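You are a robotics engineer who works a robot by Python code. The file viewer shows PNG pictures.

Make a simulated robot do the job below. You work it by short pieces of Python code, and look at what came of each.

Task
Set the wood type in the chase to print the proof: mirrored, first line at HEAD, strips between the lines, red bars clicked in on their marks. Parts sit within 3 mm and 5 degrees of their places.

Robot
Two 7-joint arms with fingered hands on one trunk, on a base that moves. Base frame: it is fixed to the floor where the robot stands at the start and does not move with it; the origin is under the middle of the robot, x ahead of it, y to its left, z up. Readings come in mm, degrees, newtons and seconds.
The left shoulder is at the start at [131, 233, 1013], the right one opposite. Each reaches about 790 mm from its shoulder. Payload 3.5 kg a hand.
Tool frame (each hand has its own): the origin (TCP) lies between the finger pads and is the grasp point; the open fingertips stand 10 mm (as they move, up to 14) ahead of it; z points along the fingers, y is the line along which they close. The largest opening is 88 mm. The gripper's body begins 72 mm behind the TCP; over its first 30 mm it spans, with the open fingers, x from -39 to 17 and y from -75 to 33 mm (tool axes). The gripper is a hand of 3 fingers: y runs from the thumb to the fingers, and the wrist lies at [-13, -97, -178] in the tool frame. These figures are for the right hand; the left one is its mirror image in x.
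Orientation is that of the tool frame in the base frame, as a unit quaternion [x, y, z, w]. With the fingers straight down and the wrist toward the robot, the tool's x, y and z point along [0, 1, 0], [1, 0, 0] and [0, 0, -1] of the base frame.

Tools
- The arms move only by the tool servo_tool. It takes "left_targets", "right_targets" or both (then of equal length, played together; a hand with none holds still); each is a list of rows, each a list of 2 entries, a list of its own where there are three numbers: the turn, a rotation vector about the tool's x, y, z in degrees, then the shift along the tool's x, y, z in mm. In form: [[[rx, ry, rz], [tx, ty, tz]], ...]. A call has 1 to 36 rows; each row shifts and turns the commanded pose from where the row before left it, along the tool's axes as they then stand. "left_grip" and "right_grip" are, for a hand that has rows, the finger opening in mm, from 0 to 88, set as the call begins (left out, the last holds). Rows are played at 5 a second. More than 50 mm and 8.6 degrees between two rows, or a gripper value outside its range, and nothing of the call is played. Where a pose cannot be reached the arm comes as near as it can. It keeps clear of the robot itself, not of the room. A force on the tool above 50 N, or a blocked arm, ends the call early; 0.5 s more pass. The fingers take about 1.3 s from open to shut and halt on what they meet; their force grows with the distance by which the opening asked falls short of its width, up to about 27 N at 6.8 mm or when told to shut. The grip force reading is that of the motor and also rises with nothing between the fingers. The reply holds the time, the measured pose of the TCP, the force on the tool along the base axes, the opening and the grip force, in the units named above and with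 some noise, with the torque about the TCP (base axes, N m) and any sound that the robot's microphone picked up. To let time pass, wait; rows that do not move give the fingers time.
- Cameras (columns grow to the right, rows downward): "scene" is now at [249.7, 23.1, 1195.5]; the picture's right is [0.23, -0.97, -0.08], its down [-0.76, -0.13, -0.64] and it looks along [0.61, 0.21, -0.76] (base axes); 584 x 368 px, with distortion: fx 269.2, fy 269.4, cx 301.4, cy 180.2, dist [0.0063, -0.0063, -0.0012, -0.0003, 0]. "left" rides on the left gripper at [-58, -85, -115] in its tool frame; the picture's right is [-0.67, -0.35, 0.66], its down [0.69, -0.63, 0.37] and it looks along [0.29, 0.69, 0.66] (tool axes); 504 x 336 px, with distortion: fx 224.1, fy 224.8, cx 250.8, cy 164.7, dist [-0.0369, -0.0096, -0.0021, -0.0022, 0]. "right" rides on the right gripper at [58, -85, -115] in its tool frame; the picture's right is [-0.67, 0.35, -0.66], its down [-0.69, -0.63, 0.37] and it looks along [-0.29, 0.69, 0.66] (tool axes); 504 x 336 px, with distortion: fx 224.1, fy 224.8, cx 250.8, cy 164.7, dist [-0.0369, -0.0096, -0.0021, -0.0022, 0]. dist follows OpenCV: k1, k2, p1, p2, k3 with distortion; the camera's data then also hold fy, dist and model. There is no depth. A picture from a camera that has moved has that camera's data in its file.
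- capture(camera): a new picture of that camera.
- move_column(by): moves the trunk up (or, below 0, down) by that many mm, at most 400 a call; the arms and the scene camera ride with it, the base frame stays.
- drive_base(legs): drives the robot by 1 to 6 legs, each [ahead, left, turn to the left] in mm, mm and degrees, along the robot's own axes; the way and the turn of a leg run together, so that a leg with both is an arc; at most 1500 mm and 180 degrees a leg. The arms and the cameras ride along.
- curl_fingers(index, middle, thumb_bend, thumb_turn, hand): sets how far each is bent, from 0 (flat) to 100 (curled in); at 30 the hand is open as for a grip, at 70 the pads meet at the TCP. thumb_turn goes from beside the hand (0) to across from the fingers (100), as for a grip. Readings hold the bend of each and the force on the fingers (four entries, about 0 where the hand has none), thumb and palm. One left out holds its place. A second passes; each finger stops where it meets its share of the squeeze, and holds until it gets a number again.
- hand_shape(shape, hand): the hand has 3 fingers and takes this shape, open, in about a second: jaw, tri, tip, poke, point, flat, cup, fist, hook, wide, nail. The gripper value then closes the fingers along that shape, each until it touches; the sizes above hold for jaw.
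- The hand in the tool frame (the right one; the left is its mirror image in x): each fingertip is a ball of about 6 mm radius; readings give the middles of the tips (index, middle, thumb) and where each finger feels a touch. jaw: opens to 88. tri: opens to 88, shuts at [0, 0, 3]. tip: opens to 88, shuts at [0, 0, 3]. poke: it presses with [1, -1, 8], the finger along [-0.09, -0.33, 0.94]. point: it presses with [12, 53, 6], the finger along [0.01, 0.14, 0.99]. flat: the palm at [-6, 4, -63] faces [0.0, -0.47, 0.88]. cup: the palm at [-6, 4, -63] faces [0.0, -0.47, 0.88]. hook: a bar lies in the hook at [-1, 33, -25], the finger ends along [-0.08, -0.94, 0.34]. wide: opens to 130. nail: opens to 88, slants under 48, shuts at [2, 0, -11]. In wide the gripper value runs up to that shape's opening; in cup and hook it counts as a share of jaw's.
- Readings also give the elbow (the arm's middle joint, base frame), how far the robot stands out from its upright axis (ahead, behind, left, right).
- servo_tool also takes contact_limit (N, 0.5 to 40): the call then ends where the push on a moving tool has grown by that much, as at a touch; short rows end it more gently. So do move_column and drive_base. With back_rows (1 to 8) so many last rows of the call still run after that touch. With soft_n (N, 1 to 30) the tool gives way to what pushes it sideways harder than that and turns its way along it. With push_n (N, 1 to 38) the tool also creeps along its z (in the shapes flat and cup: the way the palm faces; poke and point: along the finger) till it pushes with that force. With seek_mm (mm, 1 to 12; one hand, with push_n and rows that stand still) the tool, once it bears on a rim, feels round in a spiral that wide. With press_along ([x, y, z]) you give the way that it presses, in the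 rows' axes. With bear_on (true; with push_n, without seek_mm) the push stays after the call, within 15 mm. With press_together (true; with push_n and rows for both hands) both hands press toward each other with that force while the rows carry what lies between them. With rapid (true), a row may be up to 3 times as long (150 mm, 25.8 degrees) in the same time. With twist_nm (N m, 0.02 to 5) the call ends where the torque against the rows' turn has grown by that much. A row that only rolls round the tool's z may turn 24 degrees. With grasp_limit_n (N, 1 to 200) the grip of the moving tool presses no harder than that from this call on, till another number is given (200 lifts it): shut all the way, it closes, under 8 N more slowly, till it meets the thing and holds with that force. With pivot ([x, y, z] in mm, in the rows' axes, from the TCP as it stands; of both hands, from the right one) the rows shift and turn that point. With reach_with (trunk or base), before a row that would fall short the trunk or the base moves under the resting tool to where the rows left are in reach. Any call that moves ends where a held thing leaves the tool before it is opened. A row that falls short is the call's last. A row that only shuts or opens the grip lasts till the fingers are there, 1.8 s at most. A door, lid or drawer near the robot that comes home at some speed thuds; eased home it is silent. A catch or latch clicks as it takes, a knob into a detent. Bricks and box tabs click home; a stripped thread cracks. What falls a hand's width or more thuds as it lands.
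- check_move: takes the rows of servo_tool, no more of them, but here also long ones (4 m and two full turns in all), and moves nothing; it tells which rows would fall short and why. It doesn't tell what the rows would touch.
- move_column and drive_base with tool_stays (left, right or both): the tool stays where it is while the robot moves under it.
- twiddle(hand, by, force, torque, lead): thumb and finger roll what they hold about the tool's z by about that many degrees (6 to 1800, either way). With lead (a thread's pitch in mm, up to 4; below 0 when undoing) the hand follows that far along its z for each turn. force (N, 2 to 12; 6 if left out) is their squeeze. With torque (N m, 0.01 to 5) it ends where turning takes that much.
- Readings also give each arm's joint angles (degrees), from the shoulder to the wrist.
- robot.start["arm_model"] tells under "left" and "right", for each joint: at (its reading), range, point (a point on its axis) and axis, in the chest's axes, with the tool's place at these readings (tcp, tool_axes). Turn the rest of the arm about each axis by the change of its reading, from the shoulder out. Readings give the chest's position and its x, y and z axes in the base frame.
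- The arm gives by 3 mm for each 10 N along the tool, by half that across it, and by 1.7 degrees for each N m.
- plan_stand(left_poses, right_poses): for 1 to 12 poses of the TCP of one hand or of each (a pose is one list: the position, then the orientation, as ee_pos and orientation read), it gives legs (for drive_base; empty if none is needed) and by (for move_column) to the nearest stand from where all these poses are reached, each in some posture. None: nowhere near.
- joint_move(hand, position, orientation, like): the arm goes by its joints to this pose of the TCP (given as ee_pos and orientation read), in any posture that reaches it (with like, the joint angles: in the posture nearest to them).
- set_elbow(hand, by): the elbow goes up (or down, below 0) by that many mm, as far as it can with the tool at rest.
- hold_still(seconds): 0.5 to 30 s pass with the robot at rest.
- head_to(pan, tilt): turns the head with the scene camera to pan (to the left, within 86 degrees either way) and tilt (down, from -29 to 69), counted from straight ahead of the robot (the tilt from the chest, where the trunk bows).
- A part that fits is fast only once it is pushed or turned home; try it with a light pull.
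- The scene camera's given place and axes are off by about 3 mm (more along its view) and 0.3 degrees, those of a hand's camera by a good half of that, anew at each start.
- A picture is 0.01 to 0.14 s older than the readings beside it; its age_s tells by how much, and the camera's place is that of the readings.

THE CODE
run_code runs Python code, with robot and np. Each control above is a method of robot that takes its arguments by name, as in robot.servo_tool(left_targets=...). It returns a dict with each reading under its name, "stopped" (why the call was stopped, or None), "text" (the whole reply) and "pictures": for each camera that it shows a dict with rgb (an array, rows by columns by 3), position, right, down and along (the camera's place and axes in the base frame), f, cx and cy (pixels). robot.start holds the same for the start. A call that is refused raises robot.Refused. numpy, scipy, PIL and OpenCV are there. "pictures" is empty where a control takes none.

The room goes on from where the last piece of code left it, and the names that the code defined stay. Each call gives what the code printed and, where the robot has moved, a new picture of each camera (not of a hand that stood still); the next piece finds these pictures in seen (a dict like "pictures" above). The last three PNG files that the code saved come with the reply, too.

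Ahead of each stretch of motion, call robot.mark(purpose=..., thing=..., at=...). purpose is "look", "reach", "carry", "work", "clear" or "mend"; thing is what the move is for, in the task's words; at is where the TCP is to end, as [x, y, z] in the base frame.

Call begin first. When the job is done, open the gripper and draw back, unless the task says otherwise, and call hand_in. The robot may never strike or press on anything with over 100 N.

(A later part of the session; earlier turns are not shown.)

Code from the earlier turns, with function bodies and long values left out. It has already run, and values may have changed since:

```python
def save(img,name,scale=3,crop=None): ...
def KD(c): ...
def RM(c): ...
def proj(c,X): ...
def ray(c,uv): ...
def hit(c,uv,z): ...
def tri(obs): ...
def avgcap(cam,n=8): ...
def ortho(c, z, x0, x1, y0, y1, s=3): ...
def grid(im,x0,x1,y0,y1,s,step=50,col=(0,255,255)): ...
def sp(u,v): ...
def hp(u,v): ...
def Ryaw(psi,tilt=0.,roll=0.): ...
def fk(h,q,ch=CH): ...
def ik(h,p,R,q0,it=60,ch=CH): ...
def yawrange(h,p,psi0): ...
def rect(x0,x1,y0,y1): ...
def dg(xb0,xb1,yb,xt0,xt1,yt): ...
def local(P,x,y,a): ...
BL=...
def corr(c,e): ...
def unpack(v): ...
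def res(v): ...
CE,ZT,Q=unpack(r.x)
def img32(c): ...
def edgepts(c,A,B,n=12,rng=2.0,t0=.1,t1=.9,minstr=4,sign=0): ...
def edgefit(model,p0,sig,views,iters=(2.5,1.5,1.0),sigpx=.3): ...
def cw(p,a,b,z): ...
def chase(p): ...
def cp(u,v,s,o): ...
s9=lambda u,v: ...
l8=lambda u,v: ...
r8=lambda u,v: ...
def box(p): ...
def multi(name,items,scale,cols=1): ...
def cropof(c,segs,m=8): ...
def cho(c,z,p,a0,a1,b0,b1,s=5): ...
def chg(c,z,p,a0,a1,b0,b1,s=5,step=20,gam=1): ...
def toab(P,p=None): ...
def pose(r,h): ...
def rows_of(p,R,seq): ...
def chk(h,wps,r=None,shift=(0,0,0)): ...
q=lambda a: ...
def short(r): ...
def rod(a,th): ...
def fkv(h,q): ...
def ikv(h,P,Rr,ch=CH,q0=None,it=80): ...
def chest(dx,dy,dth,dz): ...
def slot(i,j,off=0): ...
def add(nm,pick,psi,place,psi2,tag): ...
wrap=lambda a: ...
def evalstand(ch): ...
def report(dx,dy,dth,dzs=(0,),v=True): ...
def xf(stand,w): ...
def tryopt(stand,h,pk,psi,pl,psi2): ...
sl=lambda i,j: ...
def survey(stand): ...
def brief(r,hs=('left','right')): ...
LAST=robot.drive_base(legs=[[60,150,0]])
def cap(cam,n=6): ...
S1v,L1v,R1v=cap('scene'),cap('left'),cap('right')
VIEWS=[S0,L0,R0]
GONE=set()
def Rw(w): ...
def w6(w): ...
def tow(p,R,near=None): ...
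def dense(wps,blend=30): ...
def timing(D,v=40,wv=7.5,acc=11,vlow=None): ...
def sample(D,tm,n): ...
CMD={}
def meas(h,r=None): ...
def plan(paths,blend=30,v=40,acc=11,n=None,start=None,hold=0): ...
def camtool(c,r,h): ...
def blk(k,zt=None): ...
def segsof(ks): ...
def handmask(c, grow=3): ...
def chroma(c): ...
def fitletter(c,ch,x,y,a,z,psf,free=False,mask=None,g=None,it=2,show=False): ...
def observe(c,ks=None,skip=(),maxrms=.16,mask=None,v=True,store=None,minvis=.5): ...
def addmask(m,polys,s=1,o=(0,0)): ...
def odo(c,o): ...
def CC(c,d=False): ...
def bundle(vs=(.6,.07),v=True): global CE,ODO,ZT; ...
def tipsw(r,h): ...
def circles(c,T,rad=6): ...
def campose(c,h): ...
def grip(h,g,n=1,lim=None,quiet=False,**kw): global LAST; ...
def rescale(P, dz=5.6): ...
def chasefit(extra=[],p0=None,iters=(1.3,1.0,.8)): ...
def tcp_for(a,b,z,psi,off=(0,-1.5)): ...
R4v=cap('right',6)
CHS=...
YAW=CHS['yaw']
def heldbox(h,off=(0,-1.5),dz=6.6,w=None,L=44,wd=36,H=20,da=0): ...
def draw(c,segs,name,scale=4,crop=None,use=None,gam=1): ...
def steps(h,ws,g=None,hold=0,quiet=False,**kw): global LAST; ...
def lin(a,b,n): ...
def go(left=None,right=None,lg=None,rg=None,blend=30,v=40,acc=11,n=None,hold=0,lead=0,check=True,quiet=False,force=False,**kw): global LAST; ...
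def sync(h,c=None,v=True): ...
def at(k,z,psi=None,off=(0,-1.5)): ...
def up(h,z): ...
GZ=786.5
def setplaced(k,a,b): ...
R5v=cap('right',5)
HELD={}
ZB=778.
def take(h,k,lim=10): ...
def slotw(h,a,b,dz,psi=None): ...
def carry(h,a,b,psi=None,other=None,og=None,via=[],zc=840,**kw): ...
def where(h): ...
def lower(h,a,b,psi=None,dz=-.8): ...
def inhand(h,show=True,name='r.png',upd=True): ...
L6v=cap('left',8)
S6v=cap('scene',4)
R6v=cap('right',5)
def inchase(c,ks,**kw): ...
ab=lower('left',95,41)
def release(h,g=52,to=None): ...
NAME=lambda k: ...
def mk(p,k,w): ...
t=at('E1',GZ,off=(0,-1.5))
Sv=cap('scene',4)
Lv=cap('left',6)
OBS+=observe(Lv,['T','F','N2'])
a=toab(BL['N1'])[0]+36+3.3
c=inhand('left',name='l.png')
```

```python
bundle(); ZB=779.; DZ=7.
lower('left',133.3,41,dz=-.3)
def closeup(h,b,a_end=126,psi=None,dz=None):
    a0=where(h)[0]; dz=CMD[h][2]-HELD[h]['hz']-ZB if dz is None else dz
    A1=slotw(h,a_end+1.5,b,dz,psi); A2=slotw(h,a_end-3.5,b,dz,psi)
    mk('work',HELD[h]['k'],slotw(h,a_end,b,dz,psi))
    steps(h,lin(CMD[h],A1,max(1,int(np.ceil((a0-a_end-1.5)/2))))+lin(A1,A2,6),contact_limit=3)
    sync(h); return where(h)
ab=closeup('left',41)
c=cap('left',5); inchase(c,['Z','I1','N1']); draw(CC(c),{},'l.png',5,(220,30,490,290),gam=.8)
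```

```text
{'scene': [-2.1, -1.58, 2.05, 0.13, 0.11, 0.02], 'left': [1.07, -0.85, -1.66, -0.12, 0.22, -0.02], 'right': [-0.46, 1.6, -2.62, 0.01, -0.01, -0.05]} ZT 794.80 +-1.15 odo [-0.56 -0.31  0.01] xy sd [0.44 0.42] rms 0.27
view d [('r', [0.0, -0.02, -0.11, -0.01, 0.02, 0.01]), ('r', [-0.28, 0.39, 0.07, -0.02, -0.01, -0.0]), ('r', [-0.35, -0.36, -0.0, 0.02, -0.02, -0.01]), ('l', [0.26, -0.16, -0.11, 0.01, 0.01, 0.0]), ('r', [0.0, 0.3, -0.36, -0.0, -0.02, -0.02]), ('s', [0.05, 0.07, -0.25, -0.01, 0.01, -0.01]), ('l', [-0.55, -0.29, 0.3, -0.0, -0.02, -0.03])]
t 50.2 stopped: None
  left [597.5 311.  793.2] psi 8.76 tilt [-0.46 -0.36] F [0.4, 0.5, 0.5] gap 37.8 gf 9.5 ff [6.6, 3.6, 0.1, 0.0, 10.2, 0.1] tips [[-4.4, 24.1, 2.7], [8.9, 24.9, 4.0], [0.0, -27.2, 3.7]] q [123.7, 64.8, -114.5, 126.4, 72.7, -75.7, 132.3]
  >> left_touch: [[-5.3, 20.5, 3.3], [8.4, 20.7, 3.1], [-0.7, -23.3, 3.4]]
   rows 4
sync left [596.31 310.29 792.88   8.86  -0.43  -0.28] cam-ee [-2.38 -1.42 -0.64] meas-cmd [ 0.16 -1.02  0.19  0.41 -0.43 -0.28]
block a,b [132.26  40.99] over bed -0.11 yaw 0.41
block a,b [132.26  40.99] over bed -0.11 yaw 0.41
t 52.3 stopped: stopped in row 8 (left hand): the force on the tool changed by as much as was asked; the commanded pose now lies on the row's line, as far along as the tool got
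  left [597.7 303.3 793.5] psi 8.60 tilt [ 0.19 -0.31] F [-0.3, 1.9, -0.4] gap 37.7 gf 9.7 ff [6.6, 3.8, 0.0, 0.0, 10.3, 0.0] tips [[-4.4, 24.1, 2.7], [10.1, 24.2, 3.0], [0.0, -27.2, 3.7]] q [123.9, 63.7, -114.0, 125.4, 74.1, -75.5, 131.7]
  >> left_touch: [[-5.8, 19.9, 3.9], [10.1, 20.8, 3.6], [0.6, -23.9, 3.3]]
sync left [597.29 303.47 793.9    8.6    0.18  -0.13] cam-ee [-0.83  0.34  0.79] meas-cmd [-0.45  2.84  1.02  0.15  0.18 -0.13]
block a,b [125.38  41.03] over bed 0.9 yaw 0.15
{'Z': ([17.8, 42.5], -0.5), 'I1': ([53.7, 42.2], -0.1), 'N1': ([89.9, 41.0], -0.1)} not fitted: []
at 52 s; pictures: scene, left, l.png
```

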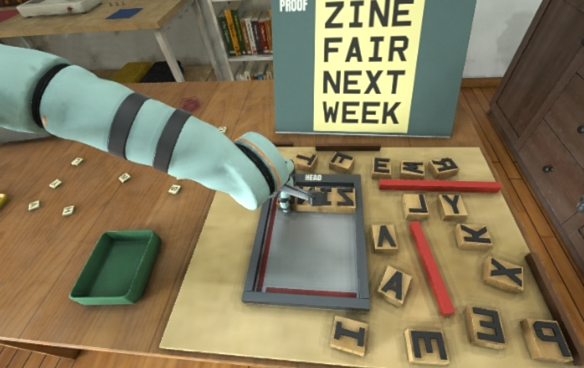

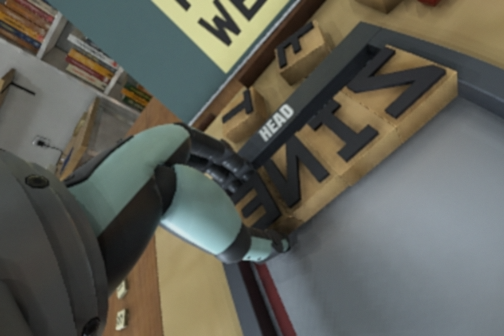

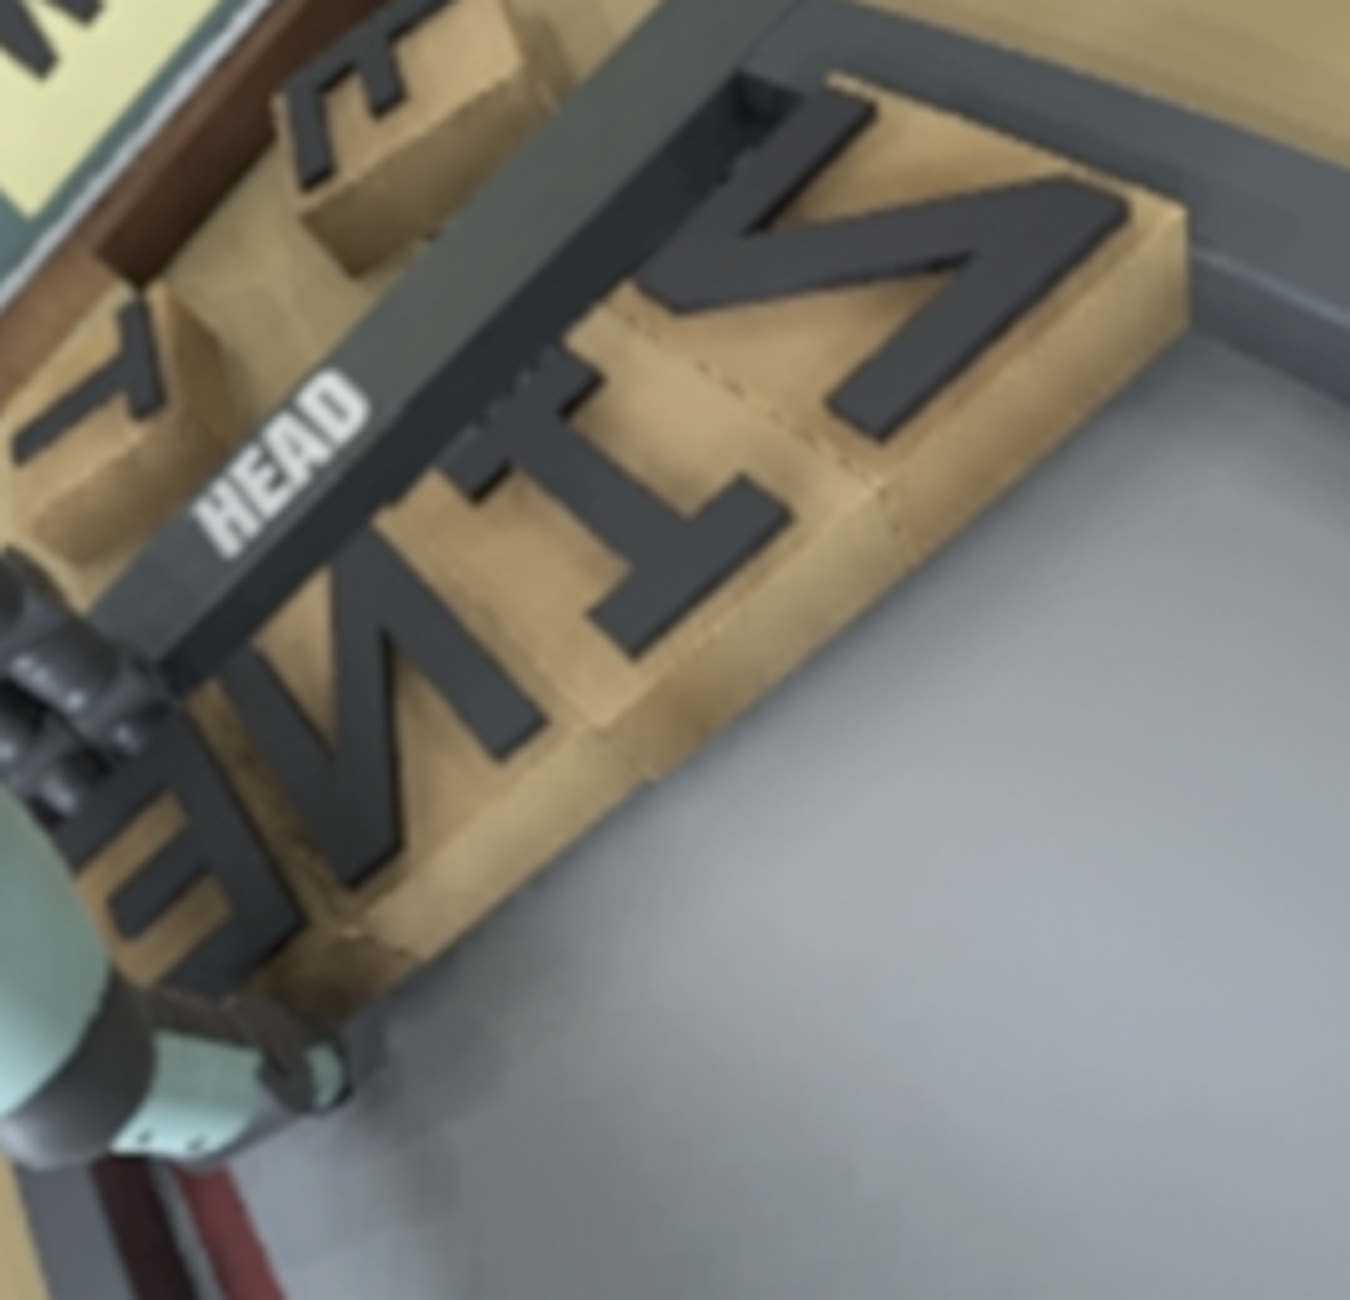

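```python
setplaced('E1',126,41)
ZM=ZT-23
P=cw(CHS,209,-115.4,0); p0=dict(x=P[0],y=P[1],yaw=98.45,L=143,w=10,zt=ZM+16,zb=ZM)
ST1,rep=edgefit(box,p0,dict(zb=.3),[(CC(L6v,1),[('pB',.3,.95),('pT',.3,.95),('mT',.3,.95),('eT',.2,.8)]),(CC(R4v,1),[('sT',.2,.8),('sB',.2,.8),('v-11',.2,.8),('pT',.03,.2)]),(CC(L1v,1),['pB'])],iters=(3,2,1.5),sigpx=.4)
print('S1',{k:round(float(v),2) for k,v in ST1.items()},toab([ST1['x'],ST1['y']]),rep)
P=cw(CHS,10,-115.4,0); p0=dict(ST1); p0.update(x=P[0],y=P[1])
ST2,rep=edgefit(box,p0,dict(zb=.1,zt=.1,w=.1,L=.1),[(CC(Lv,1),[('pB',.2,.95),('pT',.2,.95),('eT',.2,.8),('v11',.2,.8)]),(CC(R4v,1),[('v11',.2,.8),('pB',.7,.95)]),(CC(S1v,1),['pB',('v-11',.2,.8),('v11',.2,.8)])],iters=(3,2,1.5),sigpx=.4)
print('S2',{k:round(float(v),2) for k,v in ST2.items()},toab([ST2['x'],ST2['y']]),rep)
P=cw(CHS,-265.7,204,0); p0=dict(ST1); p0.update(x=P[0],y=P[1],yaw=8.45)
ST3,rep=edgefit(box,p0,dict(zb=.1,zt=.1,w=.1,L=.1),[(CC(R6v,1),[('pB',.3,.95),('pT',.3,.95),('eT',.2,.8)]),(CC(R5v,1),[('pB',.75,.95),('pT',.75,.95)]),(CC(S1v,1),[('pB',.5,.95),('pT',.3,.95),('v11',.2,.8)])],iters=(3,2,1.5),sigpx=.4)
print('S3',{k:round(float(v),2) for k,v in ST3.items()},toab([ST3['x'],ST3['y']]),rep)
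multi('s.png',[(CC(L6v,1),box(ST1),(290,60,504,150)),(CC(R4v,1),{**box(ST1),**{k+'2':v for k,v in box(ST2).items()}},(160,0,310,140)),(CC(Lv,1),box(ST2),(270,0,420,110)),(CC(R6v,1),box(ST3),(90,195,200,336))],4.5,2)
```

```text
S1 {'x': 737.04, 'y': 407.68, 'yaw': 98.51, 'L': 144.47, 'w': 12.61, 'zt': 789.31, 'zb': 773.87} [ 207.86878334 -113.6253523 ] ['0:pB n16 -0.02/0.14', '0:pT n16 +0.13/0.55', '0:mT n1 -0.00/0.00', '0:eT n1 -0.00/0.00', '1:sT n2 +0.60/0.20', '1:sB n2 -1.05/0.15', '1:v-11 n2 -0.04/0.05', '1:pT n5 -0.19/0.10', '2:pB n10 -0.20/0.08']
S2 {'x': 766.82, 'y': 211.8, 'yaw': 98.48, 'L': 144.47, 'w': 12.61, 'zt': 789.44, 'zb': 773.46} [   9.74707029 -114.29633041] ['0:pB n11 +0.02/0.08', '0:pT n9 -0.15/0.12', '0:eT n1 -1.25/0.00', '0:v11 n1 +0.27/0.00', '1:v11 n2 -0.29/0.05', '1:pB n6 +0.19/0.08', '2:pB n10 +0.19/0.10', '2:v-11 n2 -0.17/0.05', '2:v11 n2 -0.37/0.05']
S3 {'x': 491.49, 'y': -109.38, 'yaw': 8.3, 'L': 144.47, 'w': 12.61, 'zt': 789.42, 'zb': 773.86} [-267.49150446  205.2398375 ] ['0:pB n15 +0.11/0.15', '0:pT n14 +0.21/0.26', '0:eT n2 -0.06/0.00', '1:pB n10 -0.14/0.11', '1:pT n10 -0.19/0.13', '2:pB n9 +0.11/0.09', '2:pT n15 +0.01/0.20', '2:v11 n2 -0.11/0.05']
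at 52 s; pictures: s.png
```

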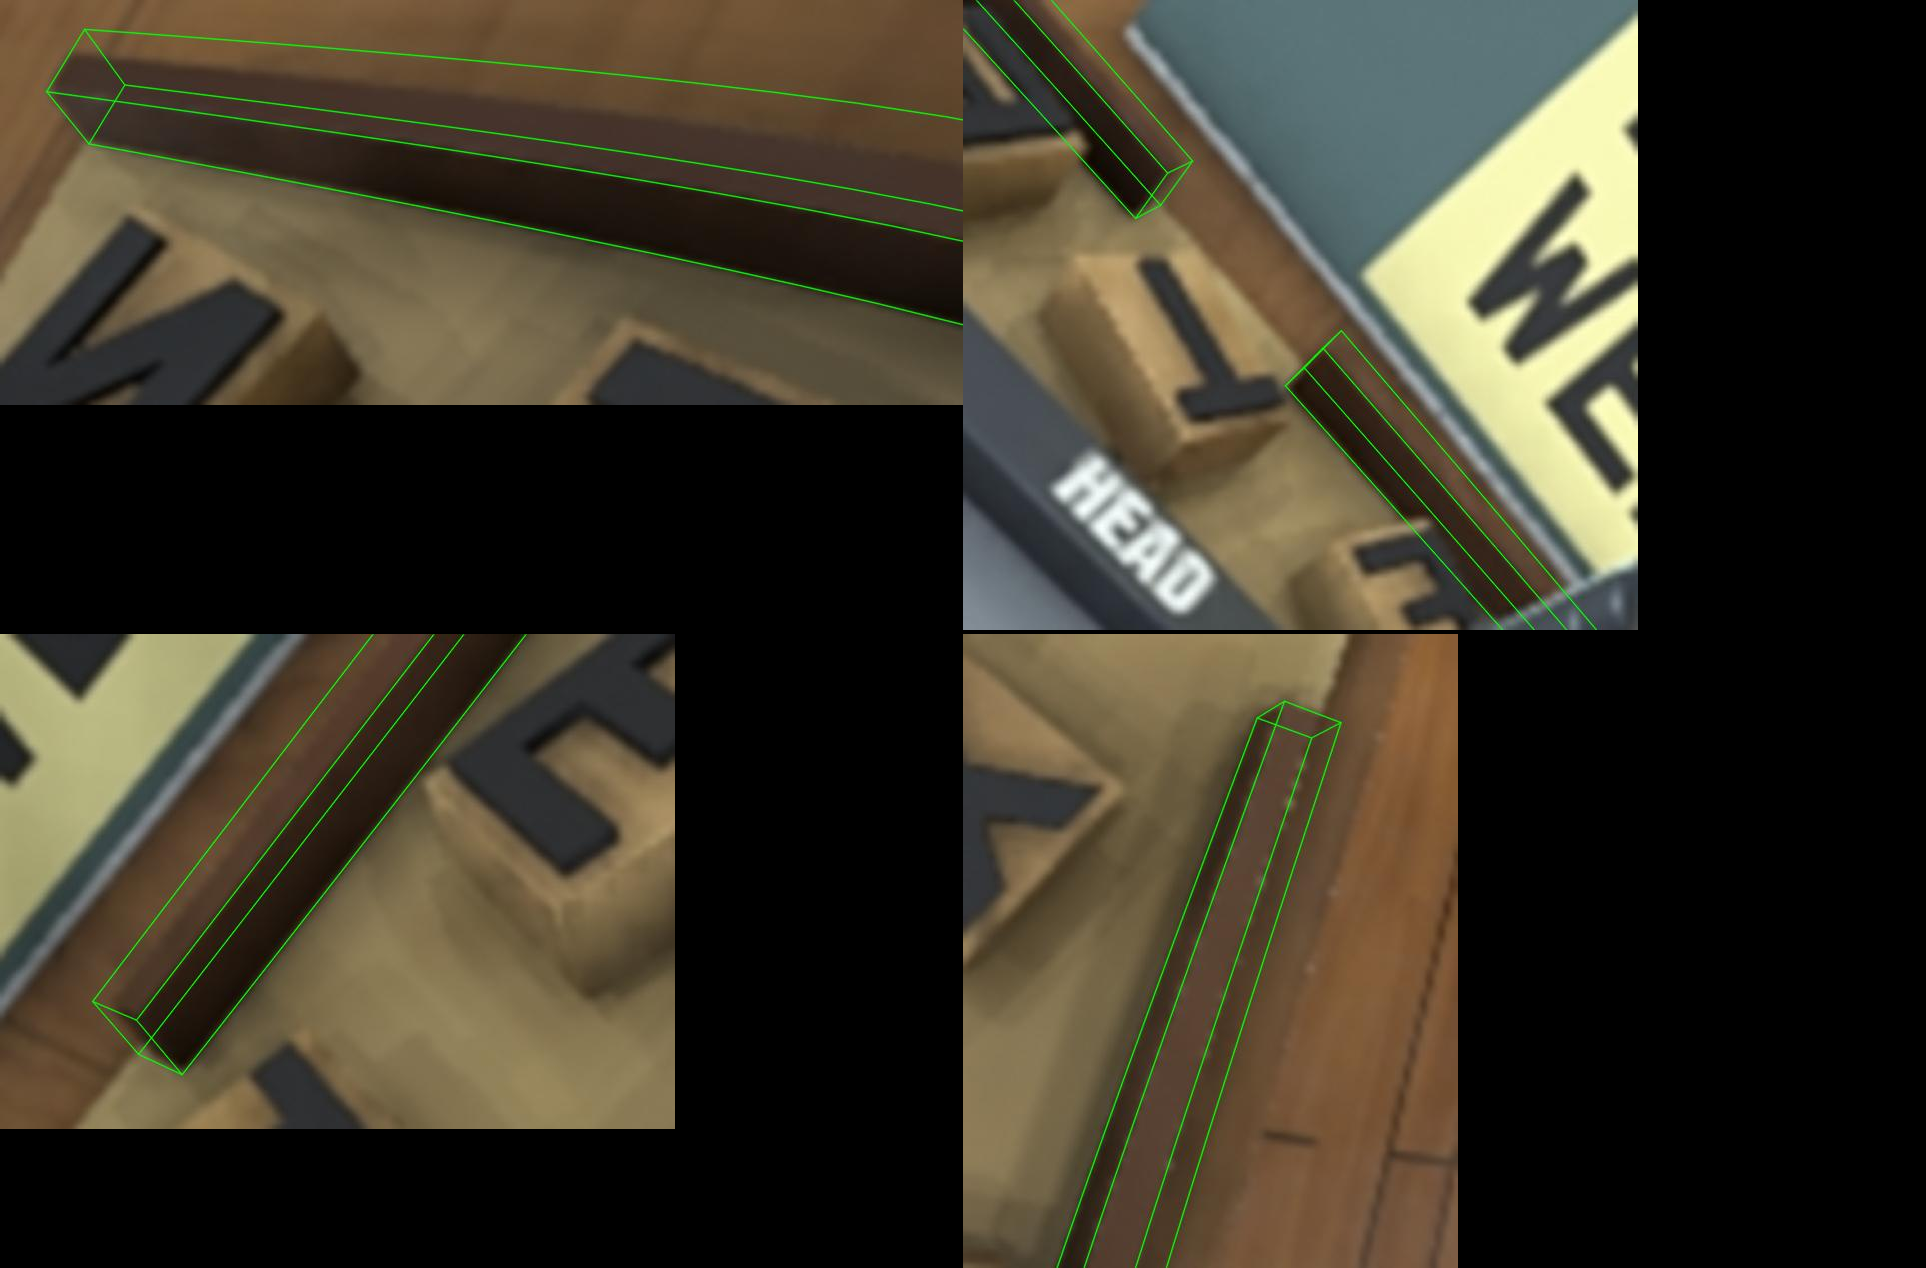

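```python
def shiftn(p,d): p=dict(p); t=np.radians(p['yaw']); p['x']+=-np.sin(t)*d; p['y']+=np.cos(t)*d; return p
p0=shiftn(ST1,2.3); p0['w']=8
ST1,rep=edgefit(box,p0,dict(),[(CC(L6v,1),[('pB',.3,.95),('pT',.3,.7),('mT',.3,.95),('eT',.2,.8),('v11',.2,.8)]),(CC(R4v,1),[('sT',.2,.8),('sB',.2,.8),('v-11',.2,.8),('pT',.03,.2)]),(CC(L1v,1),['pB'])],iters=(2,1.5),sigpx=.4)
print('S1',{k:round(float(v),2) for k,v in ST1.items()},toab([ST1['x'],ST1['y']]),rep)
ST2=shiftn(ST2,2.3); ST2['w']=8; ST3=shiftn(ST3,2.3); ST3['w']=8
print(toab([ST2['x'],ST2['y']]),toab([ST3['x'],ST3['y']]))
for k,vs in (('K',[(CC(R5v,1),['mB','mT','sT','eT']),(CC(R6v,1),['mB','mT','sT','eT','pT'])]),('N2',[(CC(L6v,1),['mB','mT','pT','eT','sB'])]),('T',[(CC(Lv,1),['mB','mT']),(CC(R4v,1),['mB','mT','eT','eB'])])):
    p,rep=edgefit(box,blk(k),dict(x=.3,y=.3,yaw=.3,L=.1,w=.1),vs,iters=(2,1.5),sigpx=.4); print(k,{a:round(float(v),2) for a,v in p.items()},rep)
multi('s.png',[(CC(L6v,1),box(ST1),(290,60,504,150)),(CC(R4v,1),{**box(ST1),**{k+'2':v for k,v in box(ST2).items()}},(160,0,310,140)),(CC(Lv,1),box(ST2),(270,0,420,110)),(CC(R6v,1),box(ST3),(90,195,200,336))],4,2)
```

```text
S1 {'x': 734.4, 'y': 406.82, 'yaw': 98.48, 'L': 143.87, 'w': 7.75, 'zt': 789.77, 'zb': 774.49} [ 207.4096859  -110.89217528] ['0:pB n16 +0.04/0.11', '0:pT n16 +0.08/0.24', '0:mT n16 +0.02/0.18', '0:eT n2 -0.10/0.05', '0:v11 n2 -0.18/0.15', '1:sT n2 +0.66/0.20', '1:sB n2 -0.89/0.05', '1:v-11 n2 -0.02/0.05', '1:pT n5 +0.08/0.10', '2:pB n10 -0.15/0.07']
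[   9.74604802 -111.99633063] [-265.19151257  205.23373046]
K {'x': 578.2, 'y': -17.34, 'yaw': -84.32, 'L': 44.03, 'w': 36.1, 'zt': 792.25, 'zb': 769.78} ['0:mB n3 -0.26/0.75', '0:mT n13 +0.04/0.15', '0:sT n9 -0.13/0.20', '0:eT n7 -0.11/0.26', '1:mB n3 -0.10/1.00', '1:mT n10 -0.17/0.22', '1:sT n6 +0.24/0.15', '1:eT n6 +0.14/0.21', '1:pT n8 +0.11/0.13']
N2 {'x': 685.24, 'y': 427.91, 'yaw': -4.96, 'L': 43.93, 'w': 35.98, 'zt': 790.25, 'zb': 771.93} ['0:mB n11 +0.03/0.11', '0:mT n12 +0.02/0.22', '0:pT n10 -0.01/0.12', '0:eT n7 +0.05/0.31', '0:sB n4 -0.89/0.78']
T {'x': 705.06, 'y': 295.19, 'yaw': -100.84, 'L': 43.99, 'w': 35.99, 'zt': 791.07, 'zb': 772.64} ['0:mB n9 +0.20/0.56', '0:mT n12 +0.04/0.44', '1:mB n4 -0.21/0.21', '1:mT n7 -0.11/0.22', '1:eT n3 +0.18/0.08', '1:eB n2 -0.05/0.11']
at 52 s; pictures: s.png
```

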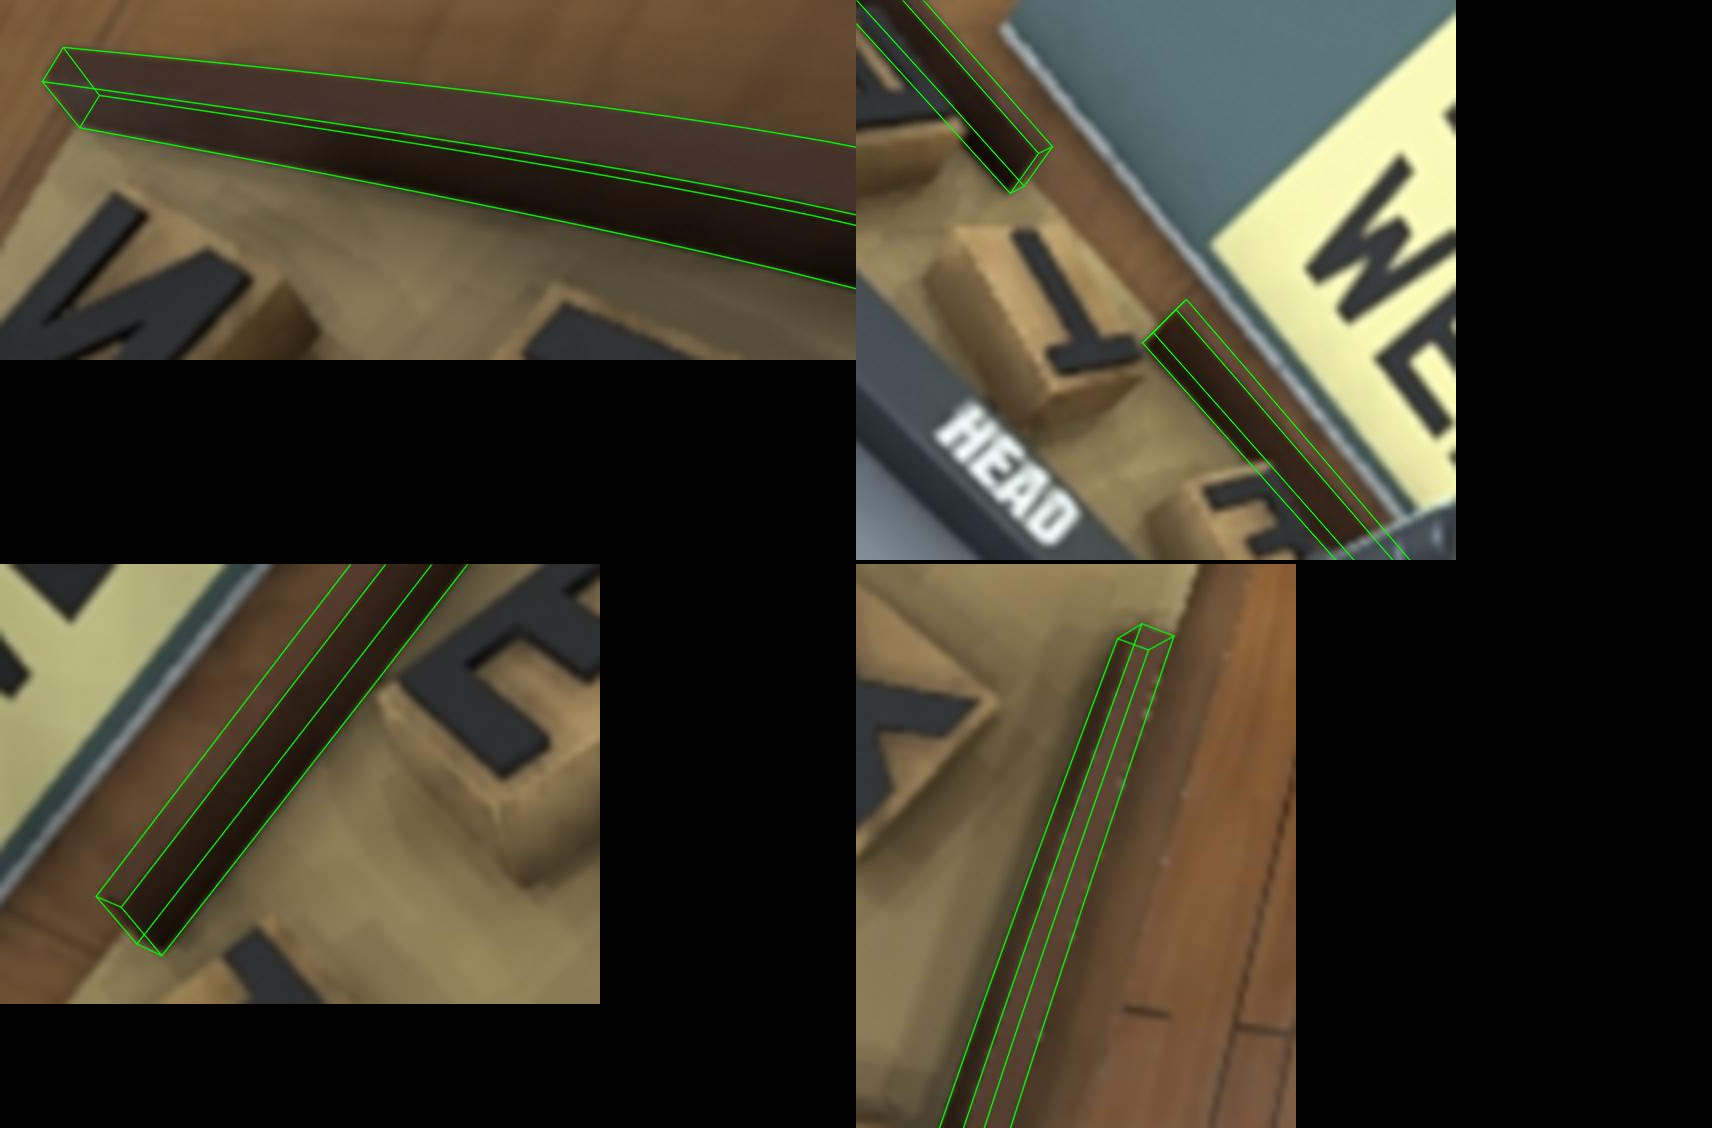

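```python
print('proof foot',toab(hit(CC(S1v),[(275,131),(453,135)],768)))
X,e=tri([(CC(S1v),np.array([314.5,124.5])),(CC(L1v),np.array([0.,0]))]) if False else (None,None)
ZM=772.5; ZB=779.5
BL['S1']=[*cw(CHS,207.5,-111.5,0)[:2],YAW]; BL['S2']=[*cw(CHS,9.7,-112,0)[:2],YAW]; BL['S3']=[*cw(CHS,-265.2,205,0)[:2],YAW-90]
GONE|={'S1','S2','S3'}
def letgo(h,g,z=822,blend=5,**kw):
    mk('clear',HELD[h]['k'],up(h,z)); go(**{h:[up(h,z)],h[0]+'g':g},lead=1,check=False,quiet=True,**kw)
letgo('left',51)
t=at('S1',806,off=(2,-1.2)); mk('reach','S1',(t[0],t[1],786))
go(left=[(t[0],t[1],828,t[3]),t],lg=22,blend=18); sync('left')
c=cap('left',6); Sv=cap('scene',4); inchase(Sv,['Z','I1','N1','E1'])
def stripbox(k,z0=None): z0=ZM if z0 is None else z0; return dict(x=BL[k][0],y=BL[k][1],yaw=BL[k][2]+90,L=144,w=8,zt=z0+16,zb=z0)
draw(CC(c),{**box(stripbox('S1')),**circles(CC(c),tipsw(LAST,'left'),5)},'l.png',5,(140,80,400,320),gam=.7)
```

```text
proof foot [[ 185.32077372 -173.65709492]
 [-227.83084584 -155.21059667]]
t 56.4 stopped: None
  left [737.6 406.4 805.4] psi 8.19 tilt [-0.01  0.16] F [-0.8, -0.1, 0.4] gap 21.0 gf 0.2 ff [0.1, 0.0, 0.0, 0.1, 0.0, 0.1] tips [[-4.6, 17.4, 4.9], [9.1, 17.7, 3.2], [0.1, -17.2, 2.6]] q [117.4, 67.3, -111.1, 92.6, 82.5, -54.0, 87.9]
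   rows 8
sync left [738.02 406.01 804.88   8.14  -0.01   0.13] cam-ee [ 0.84 -0.78 -1.05] meas-cmd [ 1.55  0.81 -1.12 -0.31 -0.01  0.13]
{'Z': ([17.8, 42.2], -0.7), 'I1': ([53.8, 41.5], 0.1), 'N1': ([89.8, 40.2], -0.6), 'E1': ([125.9, 40.6], 0.2)} not fitted: []
at 56 s; pictures: scene, left, l.png
```

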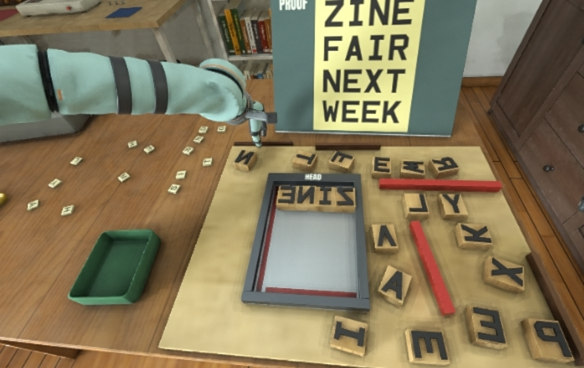

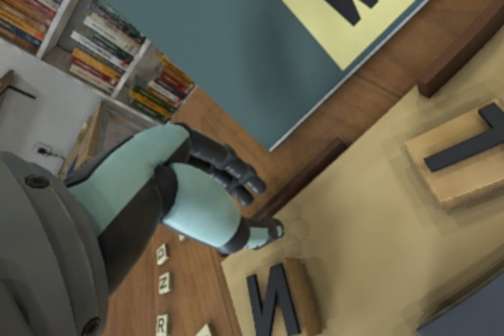

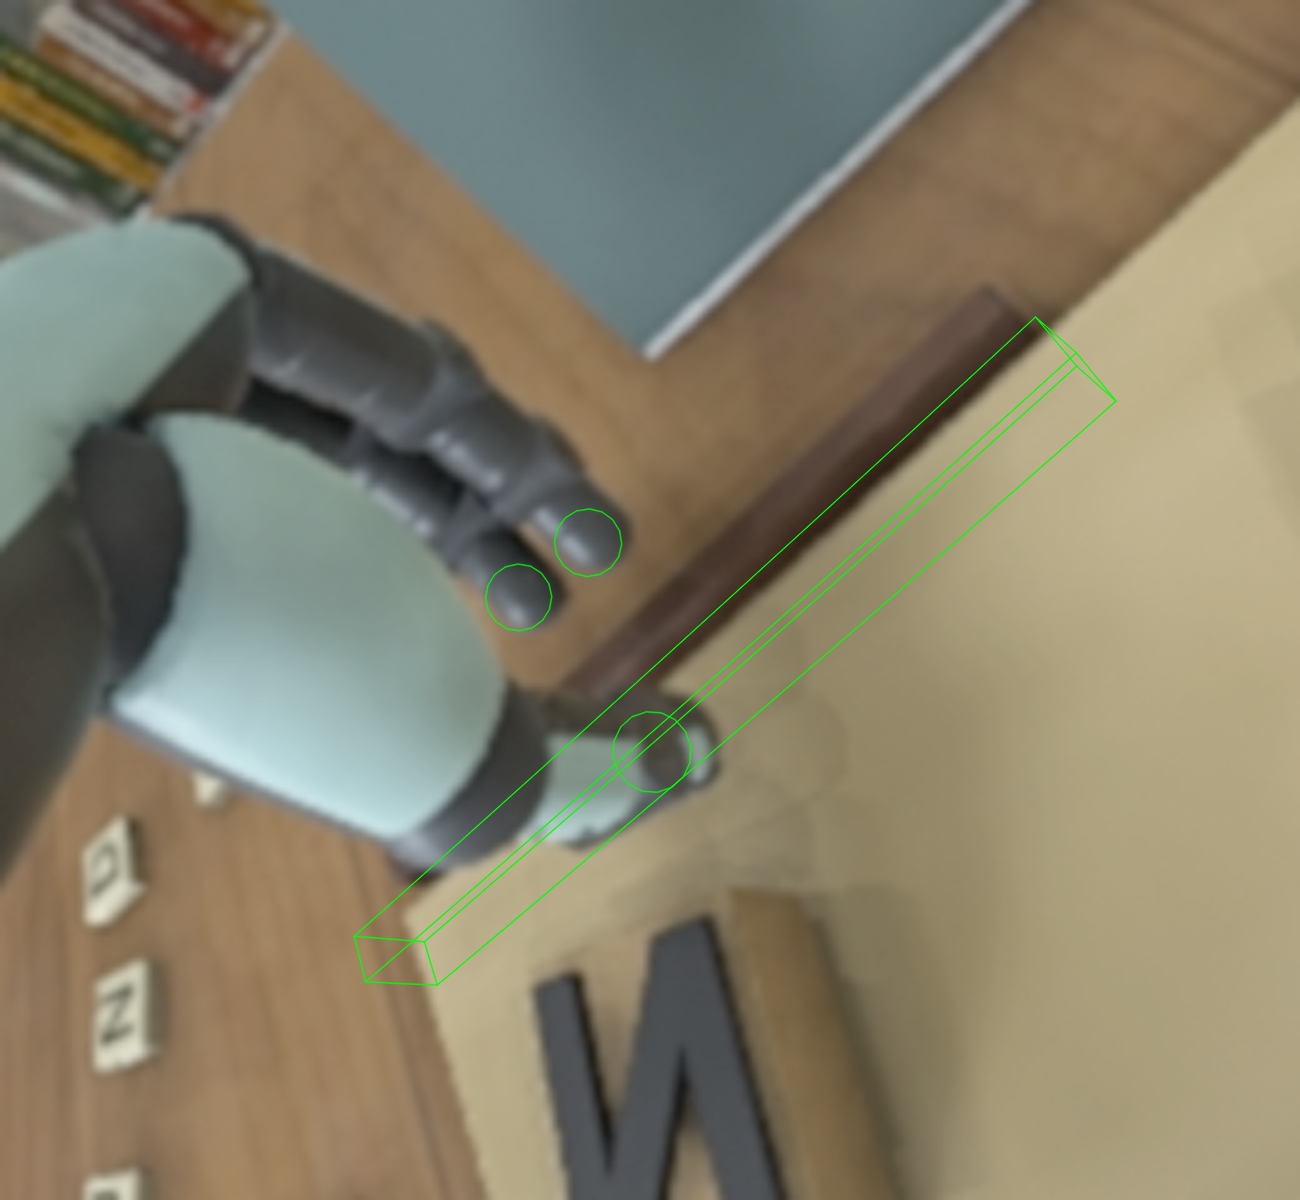

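```python
L8v=c; S8v=Sv
sb=box(stripbox('S1'))
multi('s.png',[(CC(S6v),{},(215,125,335,180)),(CC(S8v),{},(215,125,335,180)),(CC(S1v),sb,(215,125,335,180)),(CC(S8v),sb,(215,125,335,180))],7,2)
draw(CC(Lv),sb,'r.png',6,(130,100,330,300),gam=.6)
draw(CC(L8v),{},'l.png',8,(200,110,400,290),gam=.55)
```

```text
at 56 s; pictures: s.png, r.png, l.png
```

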